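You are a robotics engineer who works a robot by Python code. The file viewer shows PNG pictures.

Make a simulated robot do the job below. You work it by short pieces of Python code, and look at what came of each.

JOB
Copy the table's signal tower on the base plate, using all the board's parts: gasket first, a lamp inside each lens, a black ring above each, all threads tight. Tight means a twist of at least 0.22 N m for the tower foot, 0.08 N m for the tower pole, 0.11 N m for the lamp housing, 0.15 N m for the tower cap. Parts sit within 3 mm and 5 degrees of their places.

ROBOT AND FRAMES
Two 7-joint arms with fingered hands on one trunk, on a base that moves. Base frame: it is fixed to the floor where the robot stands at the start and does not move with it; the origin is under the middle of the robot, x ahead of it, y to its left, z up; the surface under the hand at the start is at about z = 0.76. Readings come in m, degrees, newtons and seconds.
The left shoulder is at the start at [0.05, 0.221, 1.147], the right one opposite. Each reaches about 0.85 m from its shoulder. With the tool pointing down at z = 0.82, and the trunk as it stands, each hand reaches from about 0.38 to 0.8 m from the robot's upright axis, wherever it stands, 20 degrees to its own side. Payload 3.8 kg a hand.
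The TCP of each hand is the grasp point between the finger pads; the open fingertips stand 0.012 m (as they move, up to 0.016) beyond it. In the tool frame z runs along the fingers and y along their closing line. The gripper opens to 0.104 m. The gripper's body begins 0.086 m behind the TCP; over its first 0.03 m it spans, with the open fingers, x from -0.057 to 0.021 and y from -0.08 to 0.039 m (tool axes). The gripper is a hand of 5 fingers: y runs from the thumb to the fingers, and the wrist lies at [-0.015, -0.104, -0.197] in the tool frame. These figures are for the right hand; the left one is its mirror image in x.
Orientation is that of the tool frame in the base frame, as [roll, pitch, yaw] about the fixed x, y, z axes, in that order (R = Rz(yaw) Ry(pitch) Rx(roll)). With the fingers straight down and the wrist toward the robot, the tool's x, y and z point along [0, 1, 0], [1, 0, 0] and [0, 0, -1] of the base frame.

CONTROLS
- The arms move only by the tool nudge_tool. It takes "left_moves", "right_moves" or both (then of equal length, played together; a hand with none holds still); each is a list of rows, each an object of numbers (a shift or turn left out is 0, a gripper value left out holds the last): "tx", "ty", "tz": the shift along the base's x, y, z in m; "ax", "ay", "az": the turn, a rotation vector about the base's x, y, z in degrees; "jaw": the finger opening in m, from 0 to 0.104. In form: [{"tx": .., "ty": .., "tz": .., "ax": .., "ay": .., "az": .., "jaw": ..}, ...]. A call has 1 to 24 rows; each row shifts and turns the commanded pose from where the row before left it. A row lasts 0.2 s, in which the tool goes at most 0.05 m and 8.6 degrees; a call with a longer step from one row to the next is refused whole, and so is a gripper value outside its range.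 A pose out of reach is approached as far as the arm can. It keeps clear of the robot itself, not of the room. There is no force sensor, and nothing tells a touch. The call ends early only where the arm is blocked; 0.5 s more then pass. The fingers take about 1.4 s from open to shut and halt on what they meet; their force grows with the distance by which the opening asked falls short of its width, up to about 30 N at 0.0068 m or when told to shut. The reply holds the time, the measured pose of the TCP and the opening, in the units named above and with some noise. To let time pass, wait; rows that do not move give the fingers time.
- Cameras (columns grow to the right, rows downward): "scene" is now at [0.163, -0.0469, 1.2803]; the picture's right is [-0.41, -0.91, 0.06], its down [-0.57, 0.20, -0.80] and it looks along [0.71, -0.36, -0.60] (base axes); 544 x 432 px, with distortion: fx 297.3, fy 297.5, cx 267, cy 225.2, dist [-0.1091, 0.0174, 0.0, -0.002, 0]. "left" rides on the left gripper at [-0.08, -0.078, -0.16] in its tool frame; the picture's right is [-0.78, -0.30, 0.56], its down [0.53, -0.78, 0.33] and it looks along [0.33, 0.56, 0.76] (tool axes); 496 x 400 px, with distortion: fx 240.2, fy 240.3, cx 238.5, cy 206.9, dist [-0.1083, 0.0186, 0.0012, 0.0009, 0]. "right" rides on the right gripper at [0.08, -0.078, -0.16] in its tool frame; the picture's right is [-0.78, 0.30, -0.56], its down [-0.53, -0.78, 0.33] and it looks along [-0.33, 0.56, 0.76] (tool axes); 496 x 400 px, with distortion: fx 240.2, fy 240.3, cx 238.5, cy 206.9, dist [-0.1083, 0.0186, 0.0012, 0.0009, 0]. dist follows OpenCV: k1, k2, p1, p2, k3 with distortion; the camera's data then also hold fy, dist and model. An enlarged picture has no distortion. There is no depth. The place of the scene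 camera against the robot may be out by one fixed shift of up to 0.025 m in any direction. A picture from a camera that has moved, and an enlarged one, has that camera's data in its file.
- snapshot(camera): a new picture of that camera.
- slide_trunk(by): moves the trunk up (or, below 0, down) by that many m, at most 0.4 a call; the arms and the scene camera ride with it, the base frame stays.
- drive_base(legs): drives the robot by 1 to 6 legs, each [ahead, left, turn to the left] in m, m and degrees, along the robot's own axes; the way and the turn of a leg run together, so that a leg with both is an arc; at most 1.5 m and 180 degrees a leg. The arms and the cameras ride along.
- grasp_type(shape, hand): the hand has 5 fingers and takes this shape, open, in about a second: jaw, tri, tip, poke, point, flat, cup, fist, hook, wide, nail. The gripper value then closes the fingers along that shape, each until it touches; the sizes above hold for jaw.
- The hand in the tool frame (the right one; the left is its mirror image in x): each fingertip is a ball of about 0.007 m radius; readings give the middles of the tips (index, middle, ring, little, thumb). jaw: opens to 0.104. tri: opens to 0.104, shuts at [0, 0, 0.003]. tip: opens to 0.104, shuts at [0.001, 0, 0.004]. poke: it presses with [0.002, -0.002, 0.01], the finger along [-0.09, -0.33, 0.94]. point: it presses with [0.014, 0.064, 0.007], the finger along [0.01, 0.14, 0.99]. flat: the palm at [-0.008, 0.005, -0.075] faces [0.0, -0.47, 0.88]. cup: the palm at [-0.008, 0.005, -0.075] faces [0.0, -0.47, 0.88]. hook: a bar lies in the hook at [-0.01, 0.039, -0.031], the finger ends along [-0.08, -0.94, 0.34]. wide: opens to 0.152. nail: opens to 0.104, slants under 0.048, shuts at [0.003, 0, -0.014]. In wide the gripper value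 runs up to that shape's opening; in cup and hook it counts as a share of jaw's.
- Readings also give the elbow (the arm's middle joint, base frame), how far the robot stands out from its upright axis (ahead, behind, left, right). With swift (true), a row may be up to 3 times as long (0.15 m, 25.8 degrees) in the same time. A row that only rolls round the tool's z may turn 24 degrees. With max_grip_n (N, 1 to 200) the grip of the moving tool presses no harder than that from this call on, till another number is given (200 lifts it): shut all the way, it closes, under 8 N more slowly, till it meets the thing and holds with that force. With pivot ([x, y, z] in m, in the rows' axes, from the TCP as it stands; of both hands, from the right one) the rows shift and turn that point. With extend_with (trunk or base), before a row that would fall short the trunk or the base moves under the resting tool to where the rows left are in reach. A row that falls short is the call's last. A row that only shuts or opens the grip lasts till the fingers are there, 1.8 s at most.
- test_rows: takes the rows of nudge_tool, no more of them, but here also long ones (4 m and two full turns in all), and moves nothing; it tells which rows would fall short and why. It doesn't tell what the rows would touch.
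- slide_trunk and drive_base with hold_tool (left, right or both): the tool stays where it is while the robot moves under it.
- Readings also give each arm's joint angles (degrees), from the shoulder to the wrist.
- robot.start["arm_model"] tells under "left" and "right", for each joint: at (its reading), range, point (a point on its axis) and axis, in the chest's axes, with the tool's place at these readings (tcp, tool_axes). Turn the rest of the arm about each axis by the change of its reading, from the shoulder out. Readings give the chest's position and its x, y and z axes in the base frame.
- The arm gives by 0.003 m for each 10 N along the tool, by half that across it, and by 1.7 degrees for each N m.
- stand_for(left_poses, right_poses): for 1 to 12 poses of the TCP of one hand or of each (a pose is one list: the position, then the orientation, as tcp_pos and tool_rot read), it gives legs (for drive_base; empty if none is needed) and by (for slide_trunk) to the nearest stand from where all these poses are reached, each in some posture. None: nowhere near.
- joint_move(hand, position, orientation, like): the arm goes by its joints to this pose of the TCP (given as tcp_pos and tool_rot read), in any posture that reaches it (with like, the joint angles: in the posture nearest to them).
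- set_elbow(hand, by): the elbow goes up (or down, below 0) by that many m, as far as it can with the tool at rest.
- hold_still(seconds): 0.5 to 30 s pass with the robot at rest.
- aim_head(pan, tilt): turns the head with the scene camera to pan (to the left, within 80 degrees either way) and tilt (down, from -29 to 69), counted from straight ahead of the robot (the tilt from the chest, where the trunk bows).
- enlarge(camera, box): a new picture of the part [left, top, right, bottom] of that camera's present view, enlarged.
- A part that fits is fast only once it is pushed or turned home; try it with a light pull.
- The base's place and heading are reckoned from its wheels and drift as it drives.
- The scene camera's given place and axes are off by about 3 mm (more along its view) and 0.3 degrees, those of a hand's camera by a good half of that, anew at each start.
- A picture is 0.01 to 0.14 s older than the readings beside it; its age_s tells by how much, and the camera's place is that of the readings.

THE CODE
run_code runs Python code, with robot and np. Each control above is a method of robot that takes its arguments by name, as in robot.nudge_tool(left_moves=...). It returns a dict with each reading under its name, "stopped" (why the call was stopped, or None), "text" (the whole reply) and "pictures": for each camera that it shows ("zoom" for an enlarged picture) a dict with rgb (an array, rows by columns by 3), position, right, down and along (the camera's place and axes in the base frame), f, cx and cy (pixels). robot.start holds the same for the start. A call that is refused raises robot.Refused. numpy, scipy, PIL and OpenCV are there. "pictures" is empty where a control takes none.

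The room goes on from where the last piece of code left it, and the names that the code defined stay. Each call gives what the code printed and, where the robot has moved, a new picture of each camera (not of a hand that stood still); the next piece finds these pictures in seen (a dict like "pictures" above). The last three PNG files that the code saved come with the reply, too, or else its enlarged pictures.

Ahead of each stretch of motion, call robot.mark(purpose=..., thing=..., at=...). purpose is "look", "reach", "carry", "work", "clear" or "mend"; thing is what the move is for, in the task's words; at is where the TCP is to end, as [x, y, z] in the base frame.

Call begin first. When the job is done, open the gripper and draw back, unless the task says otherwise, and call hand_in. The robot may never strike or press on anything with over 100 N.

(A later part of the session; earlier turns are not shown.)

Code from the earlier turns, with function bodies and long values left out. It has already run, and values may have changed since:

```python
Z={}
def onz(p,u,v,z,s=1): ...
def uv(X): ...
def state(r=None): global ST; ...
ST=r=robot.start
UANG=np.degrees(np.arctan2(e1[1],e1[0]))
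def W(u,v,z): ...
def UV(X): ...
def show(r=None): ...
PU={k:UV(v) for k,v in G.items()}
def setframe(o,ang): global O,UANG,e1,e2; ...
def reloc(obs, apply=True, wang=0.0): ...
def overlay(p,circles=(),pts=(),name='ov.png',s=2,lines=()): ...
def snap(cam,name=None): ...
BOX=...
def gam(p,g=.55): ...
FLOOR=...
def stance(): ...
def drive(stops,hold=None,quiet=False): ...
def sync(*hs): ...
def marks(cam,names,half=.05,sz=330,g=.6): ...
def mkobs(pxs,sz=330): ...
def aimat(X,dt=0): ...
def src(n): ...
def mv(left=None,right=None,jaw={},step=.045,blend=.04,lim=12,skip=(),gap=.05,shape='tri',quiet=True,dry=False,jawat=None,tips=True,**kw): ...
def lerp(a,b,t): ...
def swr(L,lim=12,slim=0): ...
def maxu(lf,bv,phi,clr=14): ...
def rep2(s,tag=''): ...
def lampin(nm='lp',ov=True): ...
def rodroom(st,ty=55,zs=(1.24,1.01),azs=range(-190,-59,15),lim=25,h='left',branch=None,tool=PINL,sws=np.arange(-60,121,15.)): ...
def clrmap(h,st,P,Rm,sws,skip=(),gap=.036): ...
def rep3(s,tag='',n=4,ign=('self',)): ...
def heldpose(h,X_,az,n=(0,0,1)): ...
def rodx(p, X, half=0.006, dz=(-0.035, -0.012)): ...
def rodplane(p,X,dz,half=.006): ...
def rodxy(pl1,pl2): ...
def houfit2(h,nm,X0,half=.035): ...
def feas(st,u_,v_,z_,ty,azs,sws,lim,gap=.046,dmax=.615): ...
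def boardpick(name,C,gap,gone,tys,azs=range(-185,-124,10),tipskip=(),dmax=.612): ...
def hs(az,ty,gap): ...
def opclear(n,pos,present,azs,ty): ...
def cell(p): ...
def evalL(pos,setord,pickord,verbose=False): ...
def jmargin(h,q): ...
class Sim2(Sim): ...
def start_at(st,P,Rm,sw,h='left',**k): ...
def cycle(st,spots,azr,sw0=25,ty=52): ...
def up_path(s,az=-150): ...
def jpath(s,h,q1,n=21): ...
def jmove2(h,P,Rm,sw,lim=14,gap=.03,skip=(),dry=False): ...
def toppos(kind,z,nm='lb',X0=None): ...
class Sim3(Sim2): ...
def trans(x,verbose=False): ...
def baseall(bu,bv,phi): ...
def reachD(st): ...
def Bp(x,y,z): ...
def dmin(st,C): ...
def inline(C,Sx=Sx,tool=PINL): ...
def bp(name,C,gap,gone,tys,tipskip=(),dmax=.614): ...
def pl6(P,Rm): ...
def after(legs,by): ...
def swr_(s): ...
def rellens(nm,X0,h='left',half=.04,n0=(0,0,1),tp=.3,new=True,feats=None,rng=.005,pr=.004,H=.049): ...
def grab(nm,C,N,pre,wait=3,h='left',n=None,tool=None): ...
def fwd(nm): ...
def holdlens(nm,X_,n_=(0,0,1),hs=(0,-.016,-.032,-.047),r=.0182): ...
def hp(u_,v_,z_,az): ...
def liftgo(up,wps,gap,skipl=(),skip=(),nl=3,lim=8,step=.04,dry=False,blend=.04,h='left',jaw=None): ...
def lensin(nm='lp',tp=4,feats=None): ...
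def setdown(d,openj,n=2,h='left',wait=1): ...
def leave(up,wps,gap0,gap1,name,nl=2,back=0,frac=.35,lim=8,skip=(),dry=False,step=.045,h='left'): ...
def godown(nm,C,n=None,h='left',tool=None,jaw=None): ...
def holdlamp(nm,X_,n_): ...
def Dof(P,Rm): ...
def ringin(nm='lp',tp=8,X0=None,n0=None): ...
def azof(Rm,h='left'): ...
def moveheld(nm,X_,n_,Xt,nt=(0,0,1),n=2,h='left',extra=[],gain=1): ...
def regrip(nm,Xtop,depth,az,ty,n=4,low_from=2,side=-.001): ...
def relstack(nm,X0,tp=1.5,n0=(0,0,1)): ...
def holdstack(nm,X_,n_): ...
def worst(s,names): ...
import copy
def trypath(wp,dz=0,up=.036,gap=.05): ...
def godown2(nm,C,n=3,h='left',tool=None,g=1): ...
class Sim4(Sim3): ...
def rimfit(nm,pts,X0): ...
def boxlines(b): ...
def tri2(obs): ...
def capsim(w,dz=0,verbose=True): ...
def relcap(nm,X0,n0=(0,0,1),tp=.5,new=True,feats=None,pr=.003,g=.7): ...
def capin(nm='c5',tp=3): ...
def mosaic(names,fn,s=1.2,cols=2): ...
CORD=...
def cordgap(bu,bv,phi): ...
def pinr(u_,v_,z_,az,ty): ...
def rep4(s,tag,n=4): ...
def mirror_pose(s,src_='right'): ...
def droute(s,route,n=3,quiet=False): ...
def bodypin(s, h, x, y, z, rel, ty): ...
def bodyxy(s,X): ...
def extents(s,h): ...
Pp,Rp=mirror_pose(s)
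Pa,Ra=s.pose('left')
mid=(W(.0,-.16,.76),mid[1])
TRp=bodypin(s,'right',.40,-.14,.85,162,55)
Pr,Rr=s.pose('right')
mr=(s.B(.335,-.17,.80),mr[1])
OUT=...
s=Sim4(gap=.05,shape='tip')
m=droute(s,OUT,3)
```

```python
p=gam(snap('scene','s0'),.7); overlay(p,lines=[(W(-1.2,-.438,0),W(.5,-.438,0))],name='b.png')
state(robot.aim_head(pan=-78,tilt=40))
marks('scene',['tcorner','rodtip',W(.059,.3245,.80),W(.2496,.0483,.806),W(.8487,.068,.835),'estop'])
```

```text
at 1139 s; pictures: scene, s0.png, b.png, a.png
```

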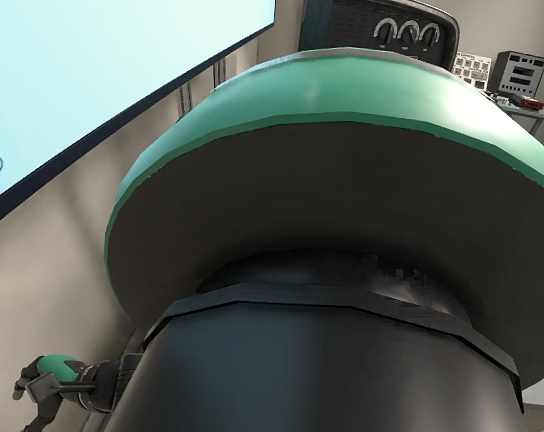

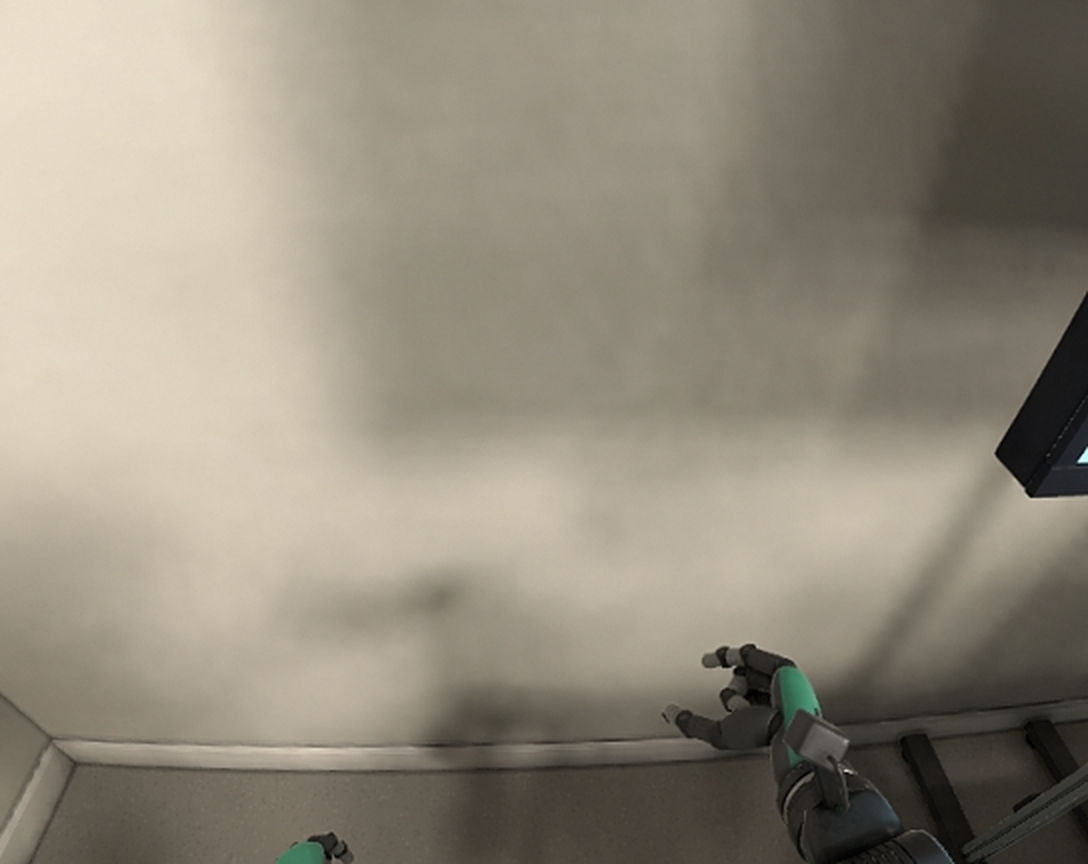

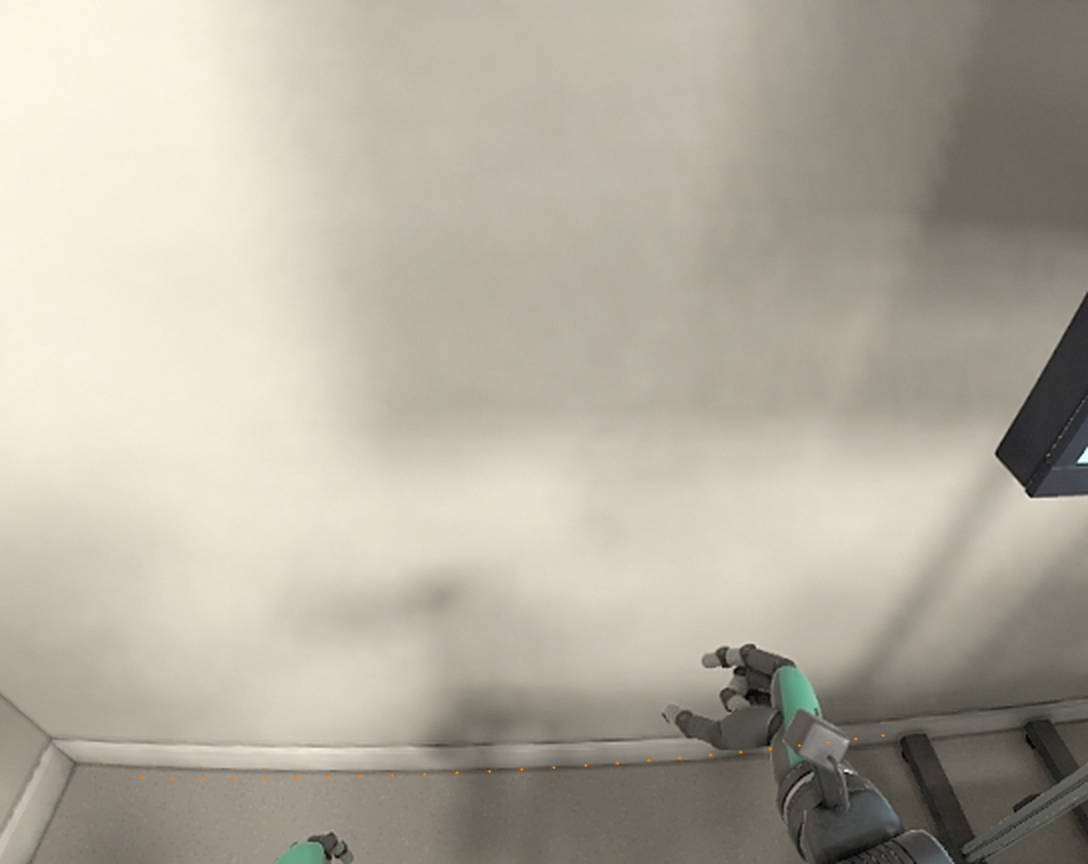

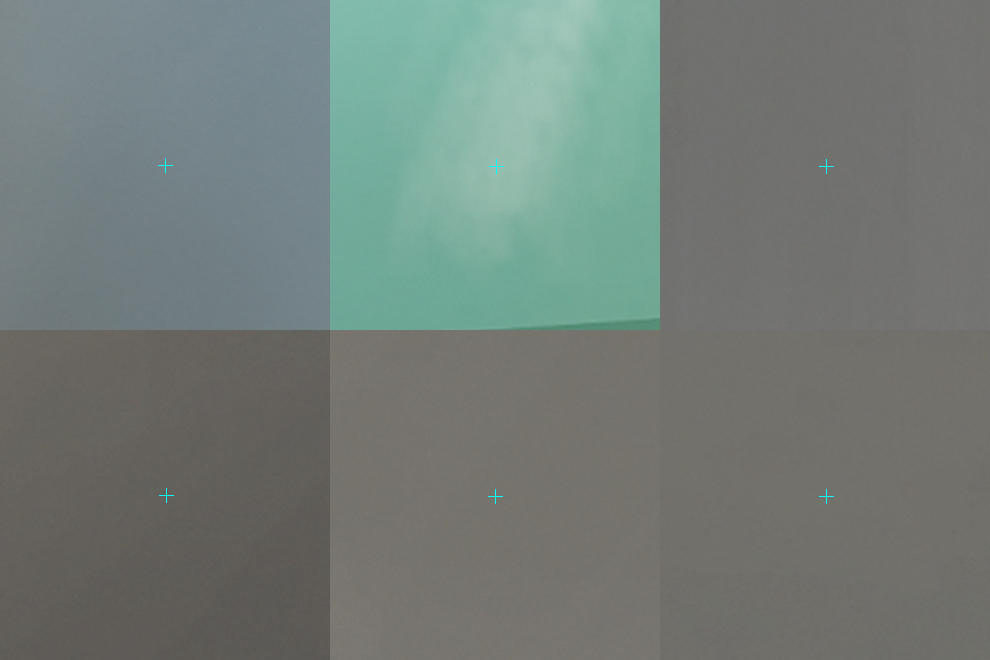

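```python
p=Z['s0']; Q=np.array([UV(onz(p,c/2-.25,r_/2-.25,0)) for c,r_ in [(100,764),(140,766),(260,770),(400,772),(500,770),(600,766),(680,760),(880,739)]]); print(Q[:,:2].round(3).tolist())
k=np.polyfit(Q[:,0],Q[:,1],1); print('slope deg',np.degrees(np.arctan(k[0])),'v at base',np.polyval(k,-.36))
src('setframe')
def turnframe(dphi,du=0,dv=0):
    # the base's true heading is its present phi + dphi; its place moves by du, dv
    b=np.array(ST['robot x, y, heading'][:2]); u0=uv(b)+[du,dv]; A=UANG+dphi; a_=np.radians(A); f1=np.array([np.cos(a_),np.sin(a_)]); f2=np.array([np.sin(a_),-np.cos(a_)]); setframe(b-f1*u0[0]-f2*u0[1],A); print(np.round(stance(),3))
turnframe(-np.degrees(np.arctan(k[0])))
Q=np.array([UV(onz(p,c/2-.25,r_/2-.25,0)) for c,r_ in [(100,764),(400,772),(880,739)]]); print(Q[:,:2].round(3).tolist())
```

```text
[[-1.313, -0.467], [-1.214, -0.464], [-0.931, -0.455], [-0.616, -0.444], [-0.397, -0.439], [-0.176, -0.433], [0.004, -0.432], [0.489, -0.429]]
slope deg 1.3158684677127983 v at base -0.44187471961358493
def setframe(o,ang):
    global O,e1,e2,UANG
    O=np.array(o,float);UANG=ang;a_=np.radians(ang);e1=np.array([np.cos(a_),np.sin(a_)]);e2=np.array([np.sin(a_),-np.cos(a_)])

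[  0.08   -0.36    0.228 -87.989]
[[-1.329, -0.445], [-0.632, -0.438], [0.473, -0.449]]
at 1139 s; pictures: none, as the robot has not moved
```

```python
state(robot.aim_head(pan=-20,tilt=35))
s=Sim4(gap=.05,shape='tip'); m=droute(s,[(-.353,1.25,-90),(-.16,1.54,-45)],3)
if m>45: r=drive([(-.353,1.25,-90),(-.16,1.54,-45)])
marks('scene',['tcorner2','rodtip','tc3','stick','tcorner','estop'])
```

```text
(-0.353, 1.25, -90) [(51.4, 'bench', 'l', 'elbow'), (67.1, 'model', 'r', 'elbow'), (79.9, 'cab', '', 'base')] cord 
   (-0.16, 1.54, -45) [(76.2, 'bench', 'l', 'elbow'), (80.5, 'turn', 'r', 'index'), (83.4, 'table', 'r', 'little')] cord 
stance [  0.08   -0.148   1.549 -47.589] t 1149.3 None
Traceback (most recent call last):
  File "code620", line 5, in <module>
    marks('scene',['tcorner2','rodtip','tc3','stick','tcorner','estop'])
    ~~~~~^^^^^^^^^^^^^^^^^^^^^^^^^^^^^^^^^^^^^^^^^^^^^^^^^^^^^^^^^^^^^^^
  File "code239", line 5, in marks
    X=W(*PU[n_]) if isinstance(n_,str) else n_; p=gam(zoomat(cam,X,half,'m_%d'%len(ims),sv=False),g); im=np.array(Image.fromarray(p['rgb']).resize((p['rgb'].shape[1]*2,p['rgb'].shape[0]*2),Image.LANCZOS)); c=proj(p,X,2)[0]
                                                      ~~~~~~^^^^^^^^^^^^^^^^^^^^^^^^^^^^^^^^^^^^^
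  File "code41", line 22, in zoomat
    p=zoom(cam,box)
  File "code41", line 10, in zoom
    p=fixcam(robot.enlarge(camera=cam,box=[int(round(b)) for b in box])['pictures']['zoom'],cam)
             ~~~~~~~~~~~~~^^^^^^^^^^^^^^^^^^^^^^^^^^^^^^^^^^^^^^^^^^^^^
Refused: -58 is not a number from 0 to 544
at 1149 s; pictures: scene, right, left, 2981_zoom.png
```

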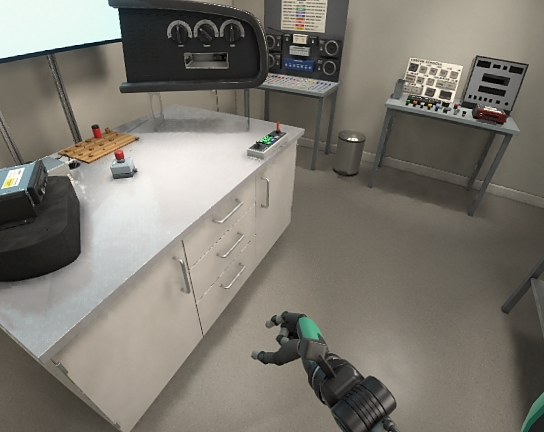

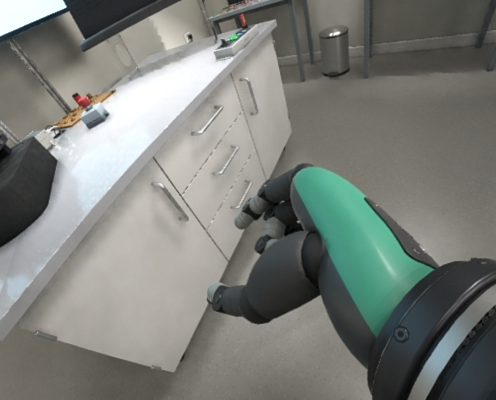

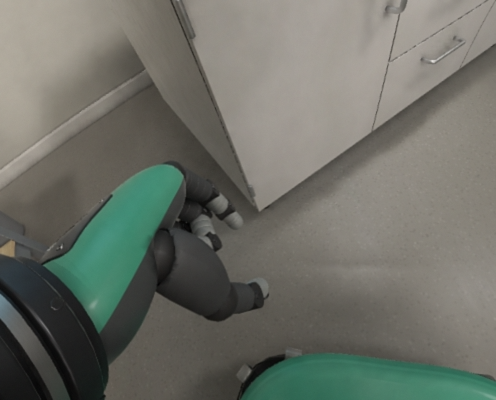

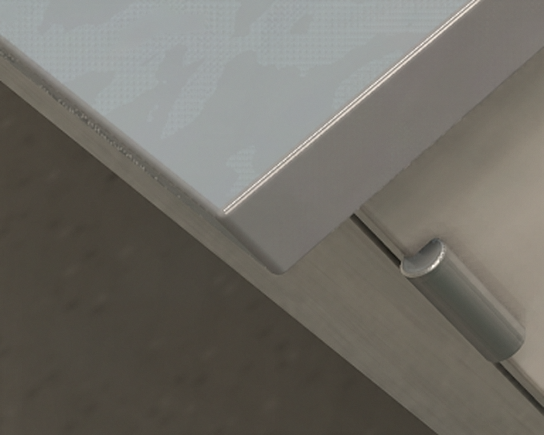

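```python
PU['redtop']=np.array([.8487,.068,.835])
marks('scene',['tcorner2','tc3','stick','estop','redtop'],half=.09)
```

```text
at 1149 s; pictures: a.png
```

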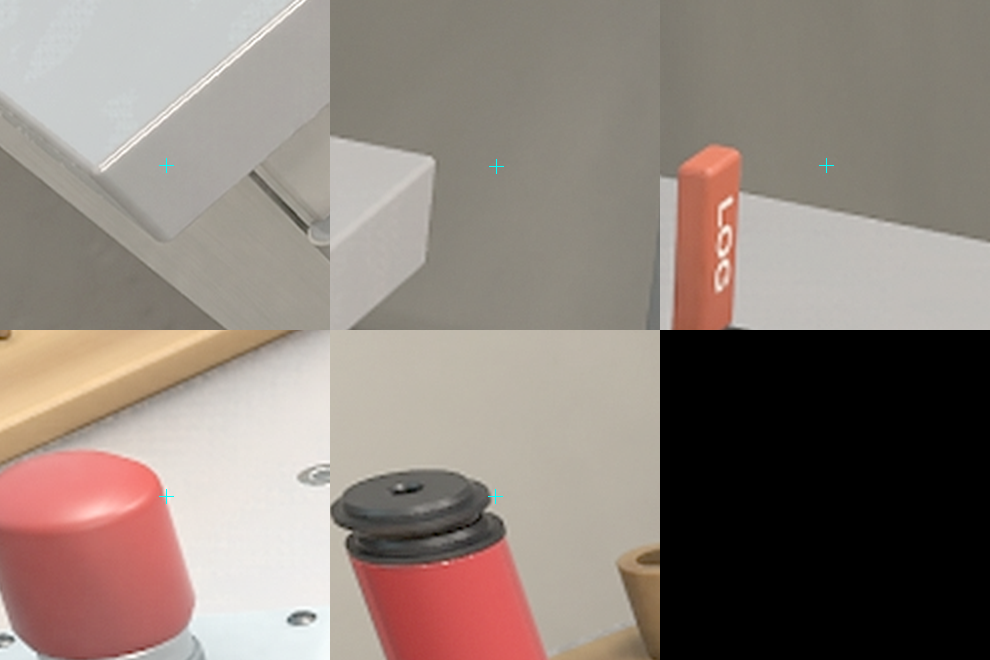

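```python
reloc(mkobs([(98,174),(434,158),(710,153),(80,483),(407,487)]))
R_=[(.3,1.54,0),(1.45,1.50,0),(1.78,1.33,-48)]
s=Sim4(gap=.05,shape='tip'); m=droute(s,R_,2)
if m>60:
    r=drive(R_); aimat(W(1.35,.6,.76))
```

```text
base uv [-0.1479  1.5487] -> [-0.1458  1.5601] dang 0.34 res mm [2.3 5.4 6.7 2.5 2.4]
   (0.3, 1.54, 0) [(166.9, 'table', 'l', 'palm'), (244.2, 'turn', 'l', 'palm')] cord 
   (1.45, 1.5, 0) [(276.6, 'table', 'l', 'little'), (296.6, 'handle', '', 'base')] cord 
   (1.78, 1.33, -48) [(124.6, 'audio2', 'r', 'ring'), (195.9, 'cab', '', 'base')] cord 
stance [  0.08    1.76    1.261 -51.647] t 1163.4 None
pan 71 tilt 40
at 1165 s; pictures: scene, right, left
```

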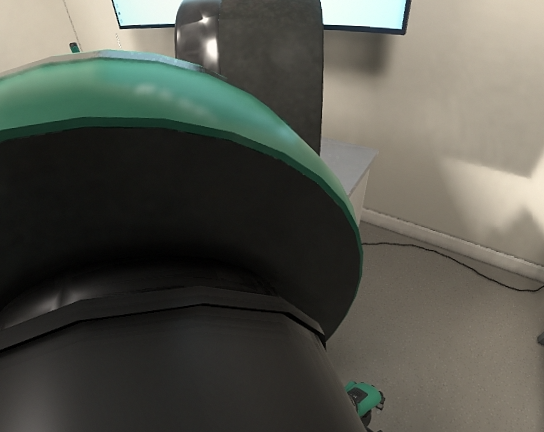

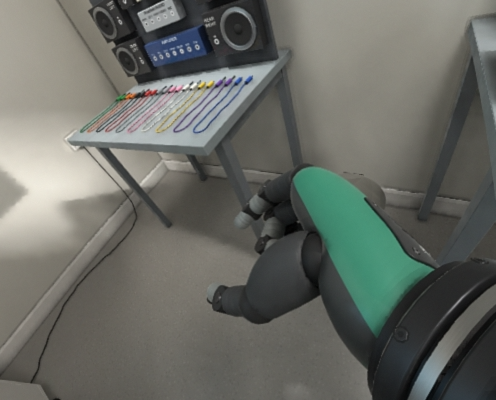

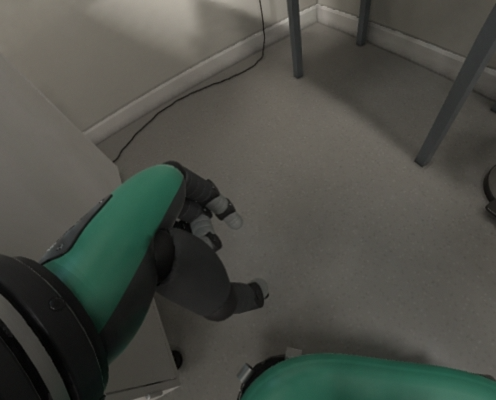

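```python
p=gam(snap('scene','s0'),.7); overlay(p,lines=[(W(1.3,-.438,0),W(2.6,-.438,0)),(W(1.5,0,.76),W(1.5,.5,.76)),(W(1.5,0,.76),W(1.2,0,.76))],pts=[W(*c,0.004) for c in CORD],name='a.png')
p=gam(snap('left','l1'),.6); overlay(p,lines=[(W(1.3,-.438,0),W(2.9,-.438,0)),(W(1.498,.02,.1),W(1.498,.912,.1)),(W(1.498,.912,.1),W(1.498,.912,.5)),(W(1.498,.02,.1),W(1.498,.02,.7))],pts=[W(*c,0.004) for c in CORD],name='b.png')
```

```text
at 1165 s; pictures: a.png, l1.png, b.png
```

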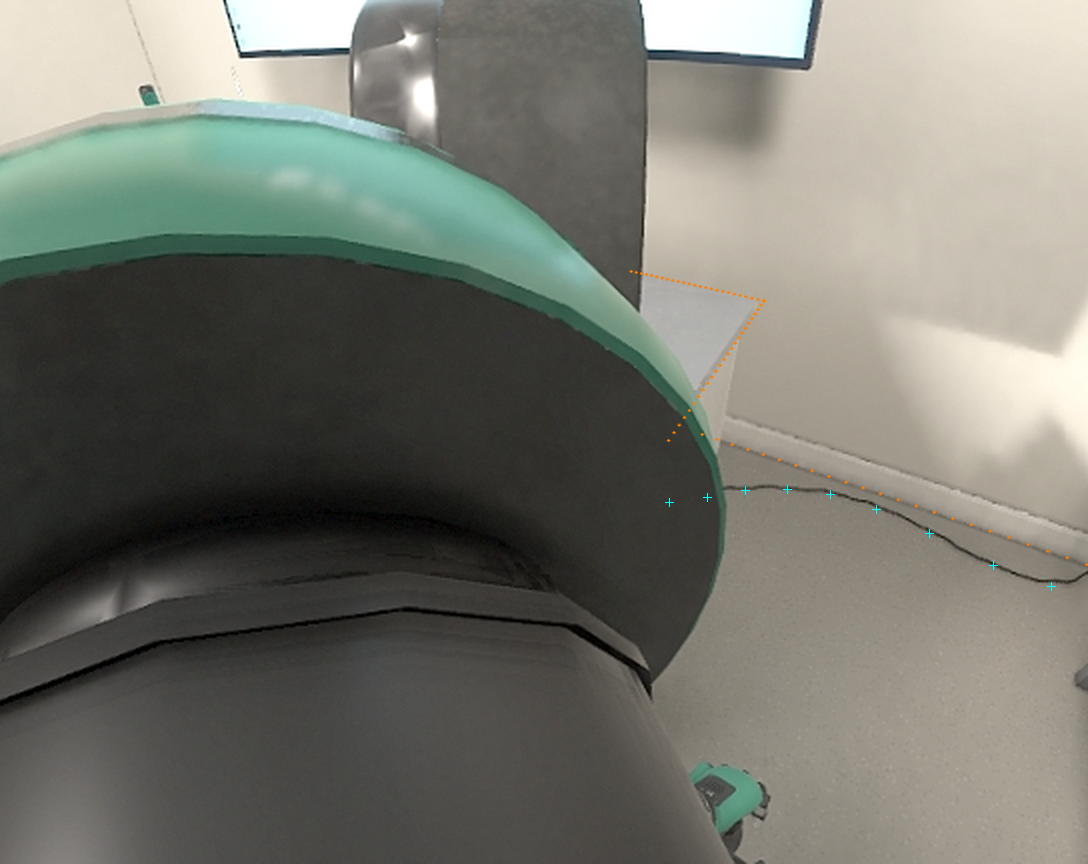

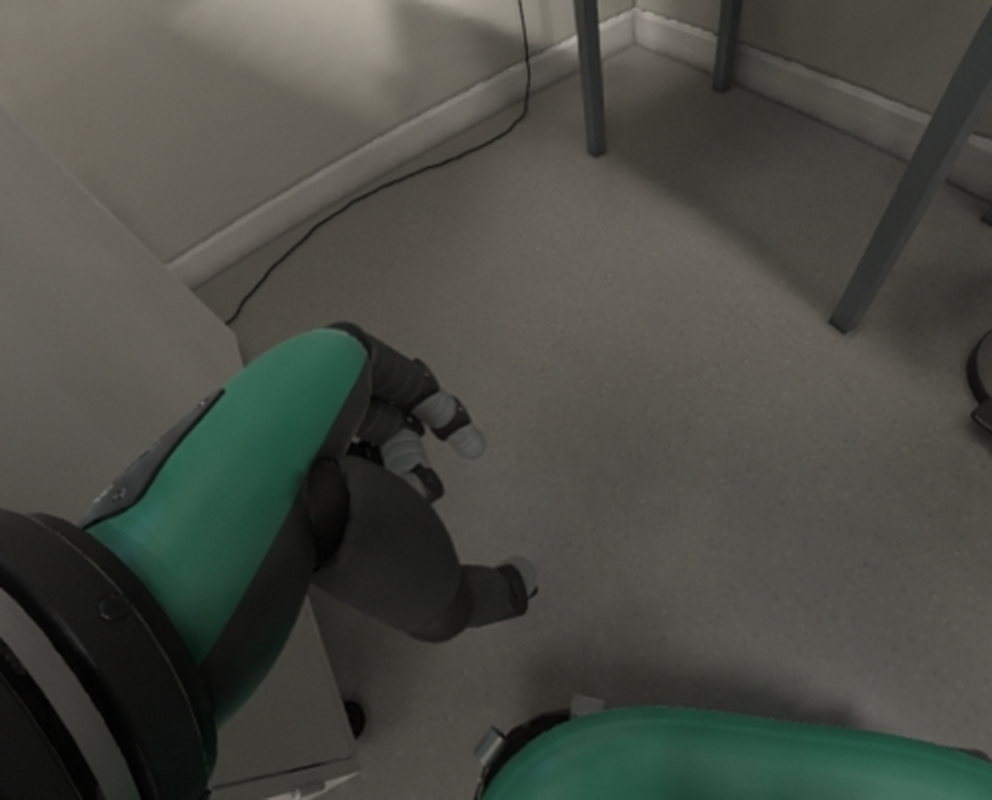

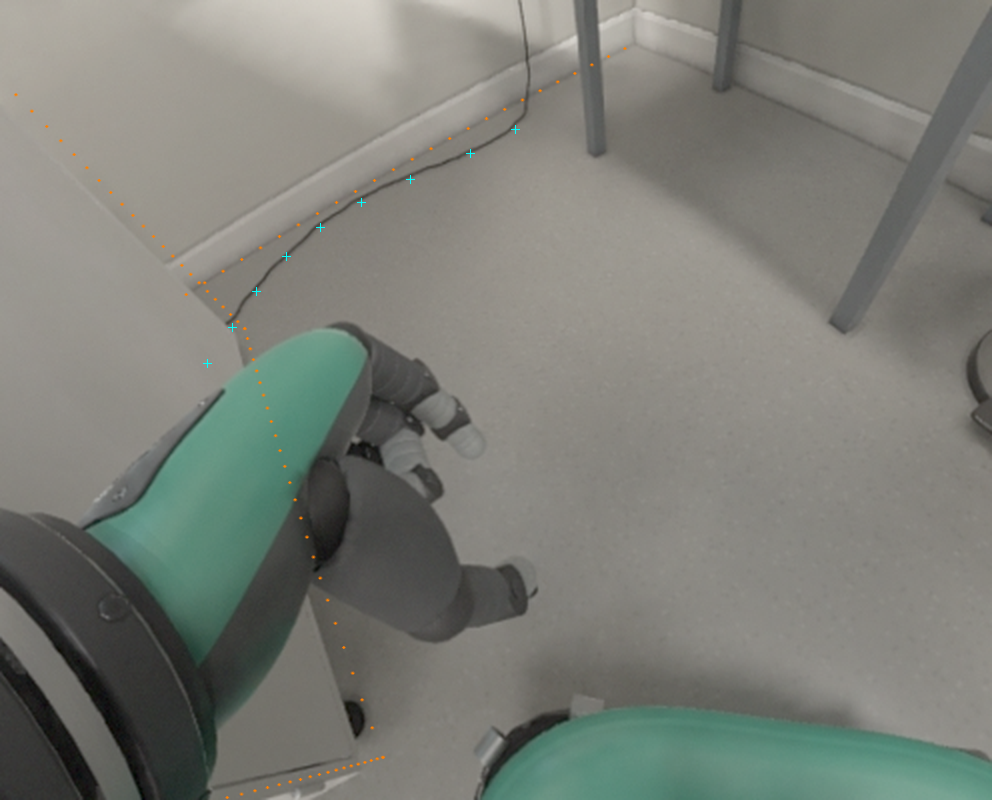

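```python
R_=[(1.89,.95,-90),(1.92,.46,-100)]
s=Sim4(gap=.05,shape='tip'); m=droute(s,R_,3)
if m>45:
    state(robot.aim_head(pan=35,tilt=45)); r=drive(R_)
    p=gam(snap('scene','s0'),.7); overlay(p,lines=[(W(1.0,-.438,0),W(2.6,-.438,0)),(W(1.5,0,.76),W(1.5,.3,.76)),(W(1.5,0,.76),W(1.2,0,.76)),(W(1.515,-.075,1.165),W(1.515,-.075,1.4)),(W(1.515,-.075,1.165),W(1.2,-.075,1.165))],pts=[W(*c,0.004) for c in CORD],name='a.png')
```

```text
(1.89, 0.95, -90) [(97.4, 'table', 'l', 'little'), (98.0, 'cab', '', 'base'), (127.0, 'audio2', 'r', 'elbow')] cord 
   (1.92, 0.46, -100) [(67.0, 'dash', 'l', 'shoulder'), (67.9, 'audio', 'r', 'elbow'), (80.5, 'table', 'l', 'palm')] cord 
stance [   0.08     1.924    0.464 -100.147] t 1173.3 None
at 1173 s; pictures: scene, right, left, s0.png, a.png
```

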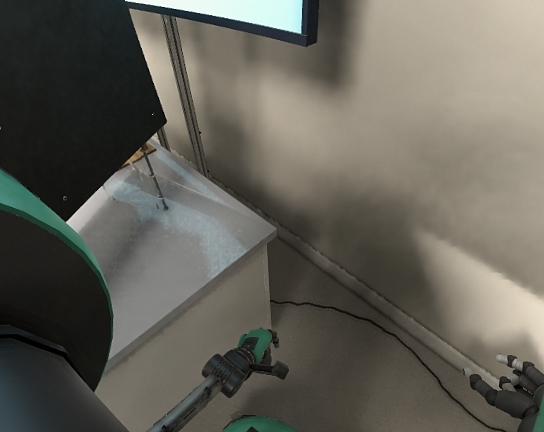

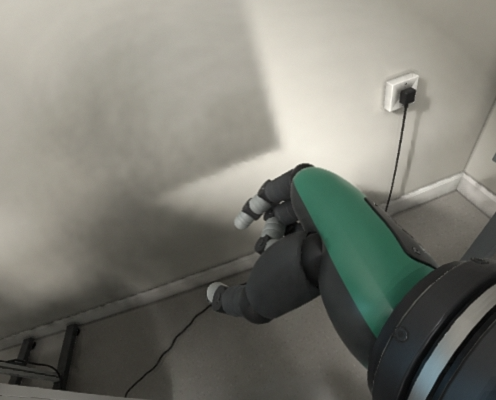

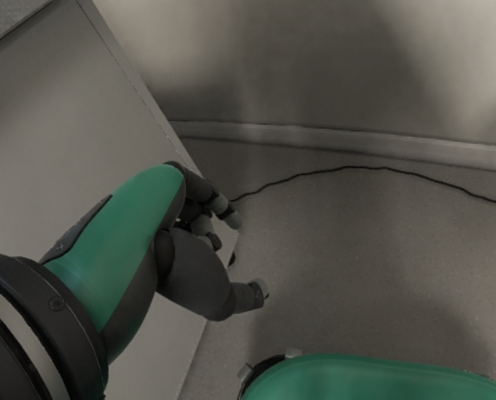

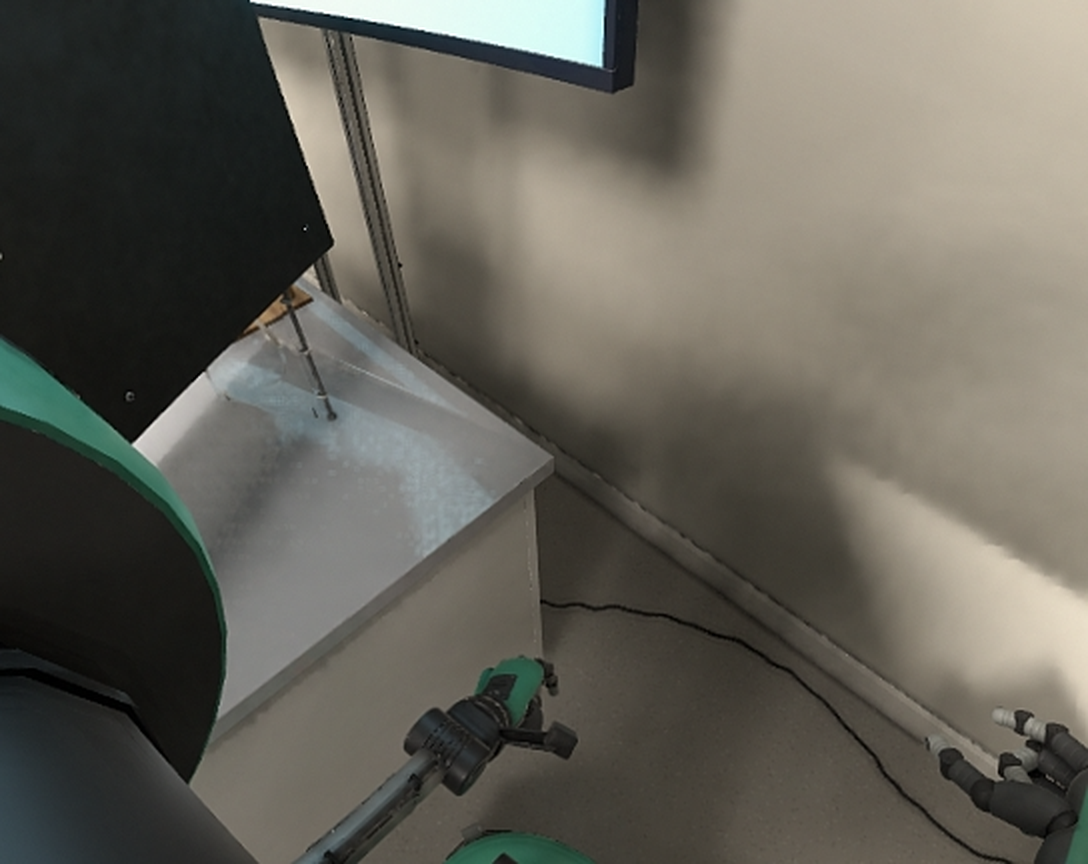

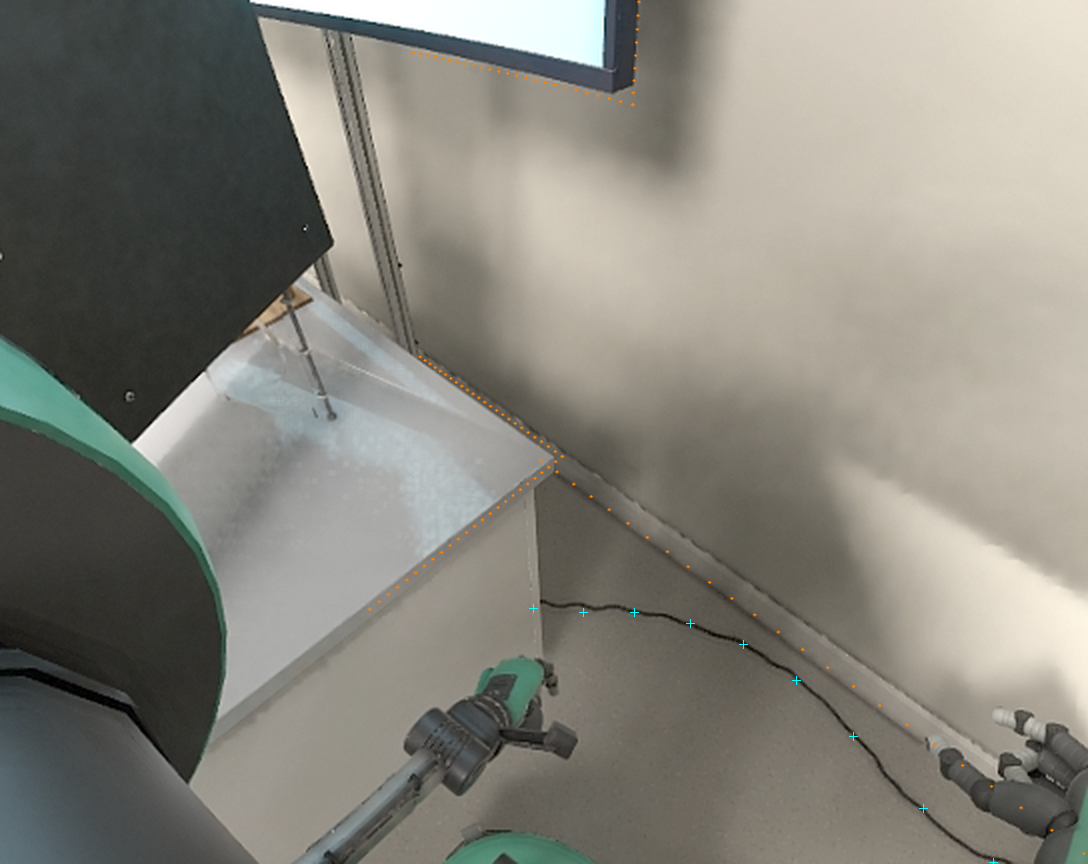

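```python
p=Z['s0']; Q=np.array([UV(onz(p,c/2-.25,r_/2-.25,.76)) for c,r_ in [(553,458),(219,718),(310,280),(420,361)]]); print(Q.round(4))
turnframe(0,1.5-Q[0,0],-Q[0,1])
Q=np.array([UV(onz(p,c/2-.25,r_/2-.25,.76)) for c,r_ in [(553,458),(219,718),(310,280),(420,361)]]); print(Q.round(4))
FLOOR['cab']=((.019,1.485),(.02,.912))
for R_ in ([(1.95,.20,-140),(1.93,.09,175),(1.85,.04,150)],[(1.945,.12,-135),(1.925,.02,178),(1.85,.03,150)]):
    s=Sim4(gap=.05,shape='tri'); droute(s,R_,3)
sG=copy.deepcopy(s)
for hold_ in ((),('right',)):
    s=copy.deepcopy(sG); s.arms('fw',right=[pinr(1.25,-.06,.87,-20,55)]); rep4(s,'fw'); print(s.q['right'].round(0))
    if hold_:
        for lf in (0,-.08,-.15,-.224): s.trunk('t',lf,hold=hold_); rep4(s,'t%.2f'%lf); print(s.q['right'].round(0))
        s.arms('reach',right=[pinr(1.0,.0,.88,-18,55),pinr(.8487,.068,.858,-15,55)]); rep4(s,'reach'); s.skip=('red','st1','st2'); s.arms('down',right=[pinr(.8487,.068,.806,-15,55)]); rep4(s,'down'); print(s.q['right'].round(0))
```

```text
[[ 1.4942  0.0103  0.76  ]
 [ 1.492   0.4766  0.76  ]
 [ 0.8615 -0.0002  0.76  ]
 [ 1.2092  0.0064  0.76  ]]
[   0.08     1.93     0.454 -100.147]
[[ 1.5     0.      0.76  ]
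 [ 1.4978  0.4662  0.76  ]
 [ 0.8673 -0.0105  0.76  ]
 [ 1.2151 -0.004   0.76  ]]
   (1.95, 0.2, -140) [(21.7, 'audio', 'r', 'elbow'), (28.4, 'table', 'l', 'ring'), (131.1, 'cab', '', 'base')] cord 205.7
   (1.93, 0.09, 175) [(29.3, 'table', 'l', 'middle'), (73.8, 'audio', 'r', 'elbow'), (85.3, 'table', 'r', 'tip')] cord 147.3
   (1.85, 0.04, 150) [(75.8, 'table', 'r', 'little'), (77.7, 'cab', '', 'base'), (93.7, 'wall', 'r', 'elbow')] cord 104.1
   (1.945, 0.12, -135) [(19.4, 'audio', 'r', 'elbow'), (23.9, 'table', 'l', 'palm'), (103.9, 'wall', 'r', 'middle')] cord 133.2
   (1.925, 0.02, 178) [(25.0, 'table', 'l', 'ring'), (66.5, 'audio', 'r', 'elbow'), (89.8, 'wall', 'r', 'elbow')] cord 76.6
   (1.85, 0.03, 150) [(73.2, 'wall', 'r', 'elbow'), (75.8, 'table', 'r', 'little'), (81.8, 'cab', '', 'base')] cord 96.4
fw err 0.0000 [(77.1, 'table', 'r', 'little'), (81.8, 'cab', '', 'base'), (83.5, 'wall', 'r', 'elbow'), (95.3, 'screen', 'r', 'cam')] self {'l': -5.4, 'r': 46.3} sw 0.9 24.4 L [1.69 0.35 0.57] [-25.  -0.   1.  85.  -5. -16.  38.] R [ 1.25 -0.06  0.87]
[-18.  13.  15. 116.  -3. -37.  90.]
fw err 0.0000 [(77.1, 'table', 'r', 'little'), (81.8, 'cab', '', 'base'), (83.5, 'wall', 'r', 'elbow'), (95.3, 'screen', 'r', 'cam')] self {'l': -5.4, 'r': 46.3} sw 0.9 24.4 L [1.69 0.35 0.57] [-25.  -0.   1.  85.  -5. -16.  38.] R [ 1.25 -0.06  0.87]
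[-18.  13.  15. 116.  -3. -37.  90.]
t0.00 err 0.0001 [(81.8, 'cab', '', 'base'), (85.9, 'wall', 'r', 'elbow'), (87.5, 'screen', 'r', 'shoulder'), (109.7, 'table', 'r', 'tip')] self {'l': 2.0, 'r': 74.3} sw 3.7 29.2 L [1.69 0.35 0.49] [-24.   2.  -1.  88.  -9. -15.  44.] R [ 1.25 -0.06  0.87]
[-17.  18.  20. 131.   4. -51.  90.]
t-0.08 err 0.0047 [(70.4, 'wall', 'r', 'elbow'), (81.8, 'cab', '', 'base'), (84.0, 'screen', 'r', 'shoulder'), (108.5, 'table', 'r', 'tip')] self {'l': 2.2, 'r': 100.5} sw 4.3 35.3 L [1.69 0.35 0.41] [-24.   2.  -1.  93. -10. -14.  45.] R [ 1.25 -0.06  0.87]
[-11.  25.  29. 144.  15. -65.  91.]
t-0.15 err 0.0371 [(-17.8, 'wall', 'r', 'elbow'), (81.8, 'cab', '', 'base'), (87.5, 'screen', 'r', 'cam'), (106.5, 'table', 'r', 'tip')] self {'l': 2.0, 'r': 155.0} sw 5.9 65.6 L [1.69 0.35 0.34] [-24.   1.  -0. 100. -11. -13.  46.] R [ 1.22 -0.07  0.87]
[-25.  54.  62. 144.  46. -66. 108.]
t-0.22 err 0.0040 [(-15.8, 'wall', 'r', 'elbow'), (77.0, 'table', 'r', 'shoulder'), (81.8, 'cab', '', 'base'), (85.8, 'screen', 'r', 'cam')] self {'l': 2.3, 'r': 193.3} sw 13.9 61.5 L [1.69 0.35 0.27] [-24.   2.  -0. 107. -12. -12.  47.] R [ 1.22 -0.07  0.87]
[-17.  60.  86. 144.  67. -79. 105.]
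reach err 0.0001 [(-7.0, 'wall', 'r', 'elbow'), (15.3, 'st2', 'r', 'tip'), (21.8, 'st1', 'r', 'tip'), (24.3, 'red', 'r', 'tip')] self {'l': 2.8, 'r': 207.5} sw 13.9 100.7 L [1.69 0.35 0.27] [-24.   2.  -0. 107. -12. -12.  47.] R [0.85 0.06 0.86]
down err 0.0000 [(13.3, 'polesock', 'r', 'thumb'), (16.3, 'boss4', 'r', 'tip'), (18.3, 'board', 'r', 'tip'), (27.8, 'boss3', 'r', 'tip')] self {'l': 2.8, 'r': 215.3} sw 13.9 103.5 L [1.69 0.35 0.27] [-24.   2.  -0. 107. -12. -12.  47.] R [0.85 0.06 0.81]
[-44. 131.  69.  56.  56. -39. 123.]
at 1173 s; pictures: none, as the robot has not moved
```

```python
BOX['audio']=((2.35,3),(-.07,.77),(0,.86)); BOX['audiop']=((2.55,3),(-.07,.77),(0,1.5))
RF=[(1.96,.20,-140),(1.94,.09,175),(1.85,.04,150)]
s=Sim4(gap=.05,shape='tri'); droute(s,RF,3); sG=copy.deepcopy(s)
for (u_,v_,az) in [(1.08,-.03,-20),(1.05,-.02,-18),(1.08,-.01,-12)]:
    s=copy.deepcopy(sG); s.arms('fw',right=[pinr(1.28,-.02,.87,-30,55),pinr(u_,v_,.88,az,55)]); rep4(s,'fw'); print(s.q['right'].round(0))
    for lf in (-.08,-.224): s.trunk('t',lf,hold=('right',)); rep4(s,'t%.2f'%lf,3); print(s.q['right'].round(0))
    s.arms('reach',right=[pinr(.93,.04,.875,-16,55),pinr(.8487,.068,.858,-15,55)]); rep4(s,'reach',3); s.skip=('red','st1','st2'); s.arms('down',right=[pinr(.8487,.068,.806,-15,55)]); rep4(s,'down',5); print(s.q['right'].round(0))
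```

```text
(1.96, 0.2, -140) [(38.4, 'table', 'l', 'ring'), (81.7, 'audio', 'r', 'elbow'), (131.6, 'audio', '', 'base')] cord 204.7
   (1.94, 0.09, 175) [(39.3, 'table', 'l', 'middle'), (85.0, 'audio', '', 'base'), (85.5, 'table', 'r', 'tip')] cord 149.5
   (1.85, 0.04, 150) [(75.8, 'table', 'r', 'little'), (77.7, 'cab', '', 'base'), (93.7, 'wall', 'r', 'elbow')] cord 104.1
fw err 0.0000 [(74.9, 'wall', 'r', 'elbow'), (77.4, 'table', 'r', 'little'), (77.7, 'cab', '', 'base'), (80.5, 'dash', 'r', 'cam')] self {'l': -5.4, 'r': 48.8} sw 0.9 26.8 L [1.69 0.36 0.57] [-25.  -0.   1.  85.  -5. -16.  38.] R [ 1.08 -0.03  0.88]
[ 15.  25.   6.  80.   5. -34.  88.]
t-0.08 err 0.0001 [(77.7, 'cab', '', 'base'), (80.5, 'dash', 'r', 'cam'), (84.0, 'screen', 'r', 'shoulder')] self {'l': 2.1, 'r': 128.1} sw 4.3 32.7 L [1.69 0.36 0.41] [-24.   2.  -1.  93. -10. -14.  45.] R [ 1.08 -0.03  0.88]
[ 23.  36.  14. 109.  17. -63.  88.]
t-0.22 err 0.0000 [(72.3, 'table', 'r', 'shoulder'), (77.7, 'cab', '', 'base'), (80.5, 'dash', 'r', 'cam')] self {'l': 2.2, 'r': 183.0} sw 13.8 36.0 L [1.69 0.36 0.27] [-24.   2.  -0. 107. -12. -12.  47.] R [ 1.08 -0.03  0.88]
[ 52.  53.  22. 121.  36. -89.  90.]
reach err 0.0000 [(15.3, 'st2', 'r', 'tip'), (21.8, 'st1', 'r', 'tip'), (24.3, 'red', 'r', 'tip')] self {'l': 2.8, 'r': 201.1} sw 13.8 30.1 L [1.69 0.36 0.27] [-24.   2.  -0. 107. -12. -12.  47.] R [0.85 0.06 0.86]
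down err 0.0002 [(13.3, 'polesock', 'r', 'thumb'), (16.3, 'boss4', 'r', 'tip'), (18.3, 'board', 'r', 'tip'), (28.0, 'boss3', 'r', 'tip'), (35.2, 'table', 'r', 'elbow')] self {'l': 2.8, 'r': 203.2} sw 13.8 32.6 L [1.69 0.36 0.27] [-24.   2.  -0. 107. -12. -12.  47.] R [0.85 0.06 0.81]
[ 95.  35. -19.  57.  15. -57.  89.]
fw err 0.0000 [(68.8, 'dash', 'r', 'cam'), (74.9, 'wall', 'r', 'elbow'), (77.5, 'table', 'r', 'little'), (77.7, 'cab', '', 'base')] self {'l': -5.4, 'r': 49.2} sw 0.9 22.4 L [1.69 0.36 0.57] [-25.  -0.   1.  85.  -5. -16.  38.] R [ 1.05 -0.02  0.88]
[ 23.  23.   5.  72.   1. -33.  89.]
t-0.08 err 0.0001 [(70.5, 'dash', 'r', 'cam'), (77.7, 'cab', '', 'base'), (84.0, 'screen', 'r', 'shoulder')] self {'l': 2.1, 'r': 123.1} sw 4.3 27.7 L [1.69 0.36 0.41] [-24.   2.  -1.  93. -10. -14.  45.] R [ 1.05 -0.02  0.88]
[ 30.  33.  11. 102.  12. -63.  87.]
t-0.22 err 0.0000 [(70.5, 'dash', 'r', 'cam'), (72.3, 'table', 'r', 'shoulder'), (77.7, 'cab', '', 'base')] self {'l': 2.2, 'r': 175.2} sw 13.8 29.3 L [1.69 0.36 0.27] [-24.   2.  -0. 107. -12. -12.  47.] R [ 1.05 -0.02  0.88]
[ 61.  46.  15. 115.  27. -91.  87.]
reach err 0.0000 [(15.3, 'st2', 'r', 'tip'), (21.8, 'st1', 'r', 'tip'), (24.3, 'red', 'r', 'tip')] self {'l': 2.8, 'r': 197.2} sw 13.8 23.9 L [1.69 0.36 0.27] [-24.   2.  -0. 107. -12. -12.  47.] R [0.85 0.06 0.86]
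down err 0.0002 [(13.3, 'polesock', 'r', 'thumb'), (16.4, 'boss4', 'r', 'tip'), (18.3, 'board', 'r', 'tip'), (21.6, 'table', 'r', 'elbow'), (43.2, 'boss3', 'r', 'tip')] self {'l': 2.8, 'r': 199.3} sw 13.8 26.1 L [1.69 0.36 0.27] [-24.   2.  -0. 107. -12. -12.  47.] R [0.85 0.06 0.81]
[ 93.  32. -13.  57.  11. -58.  86.]
fw err 0.0000 [(42.9, 'dash', 'r', 'cam'), (74.9, 'wall', 'r', 'elbow'), (77.4, 'table', 'r', 'little'), (77.7, 'cab', '', 'base')] self {'l': -5.4, 'r': 48.8} sw 0.9 12.2 L [1.69 0.36 0.57] [-25.  -0.   1.  85.  -5. -16.  38.] R [ 1.08 -0.01  0.88]
[ 19.  14.  10.  81. -14. -39.  95.]
t-0.08 err 0.0001 [(42.9, 'dash', 'r', 'cam'), (77.7, 'cab', '', 'base'), (84.0, 'screen', 'r', 'shoulder')] self {'l': 2.1, 'r': 78.9} sw 4.3 16.9 L [1.69 0.36 0.41] [-24.   2.  -1.  93. -10. -14.  45.] R [ 1.08 -0.01  0.88]
[ 29.  21.  13. 111.  -1. -69.  87.]
t-0.22 err 0.0000 [(42.9, 'dash', 'r', 'cam'), (59.2, 'table', 'r', 'upper'), (77.7, 'cab', '', 'base')] self {'l': 2.2, 'r': 132.7} sw 13.8 17.6 L [1.69 0.36 0.27] [-24.   2.  -0. 107. -12. -12.  47.] R [ 1.08 -0.01  0.88]
[  65.   33.   15.  123.   11. -101.   83.]
reach err 0.0000 [(4.9, 'table', 'r', 'elbow'), (15.3, 'st2', 'r', 'tip'), (21.8, 'st1', 'r', 'tip')] self {'l': 2.8, 'r': 190.2} sw 13.8 13.4 L [1.69 0.36 0.27] [-24.   2.  -0. 107. -12. -12.  47.] R [0.85 0.06 0.86]
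down err 0.0002 [(-1.0, 'table', 'r', 'elbow'), (13.3, 'polesock', 'r', 'thumb'), (16.4, 'boss4', 'r', 'tip'), (18.3, 'board', 'r', 'tip'), (43.9, 'boss3', 'r', 'tip')] self {'l': 2.8, 'r': 192.0} sw 13.8 15.2 L [1.69 0.36 0.27] [-24.   2.  -0. 107. -12. -12.  47.] R [0.85 0.06 0.81]
[ 93.  26.  -3.  57.   4. -58.  80.]
at 1173 s; pictures: none, as the robot has not moved
```

```python
state(robot.aim_head(pan=15,tilt=45))
r=drive(RF[:1]); s=Sim4(gap=.05,shape='tri'); m=droute(s,RF[1:2],3)
if not r['stopped'] and m>25:
    r=drive(RF[1:2])
p=gam(snap('scene','s0'),.7); overlay(p,lines=[(W(1.0,-.438,0),W(2.0,-.438,0)),(W(1.5,0,.76),W(1.5,.3,.76)),(W(1.5,0,.76),W(.7,0,.76))],pts=[W(*c,0.004) for c in CORD[:5]]+[W(*PU['redtop'])],name='a.png')
```

```text
stance [   0.08     1.952    0.21  -140.147] t 1177.2 None
   (1.94, 0.09, 175) [(32.3, 'table', 'l', 'middle'), (84.9, 'table', 'r', 'tip'), (87.4, 'audio', '', 'base')] cord 149.5
stance [  0.08    1.942   0.087 174.753] t 1179.8 None
at 1180 s; pictures: scene, right, left, s0.png, a.png
```

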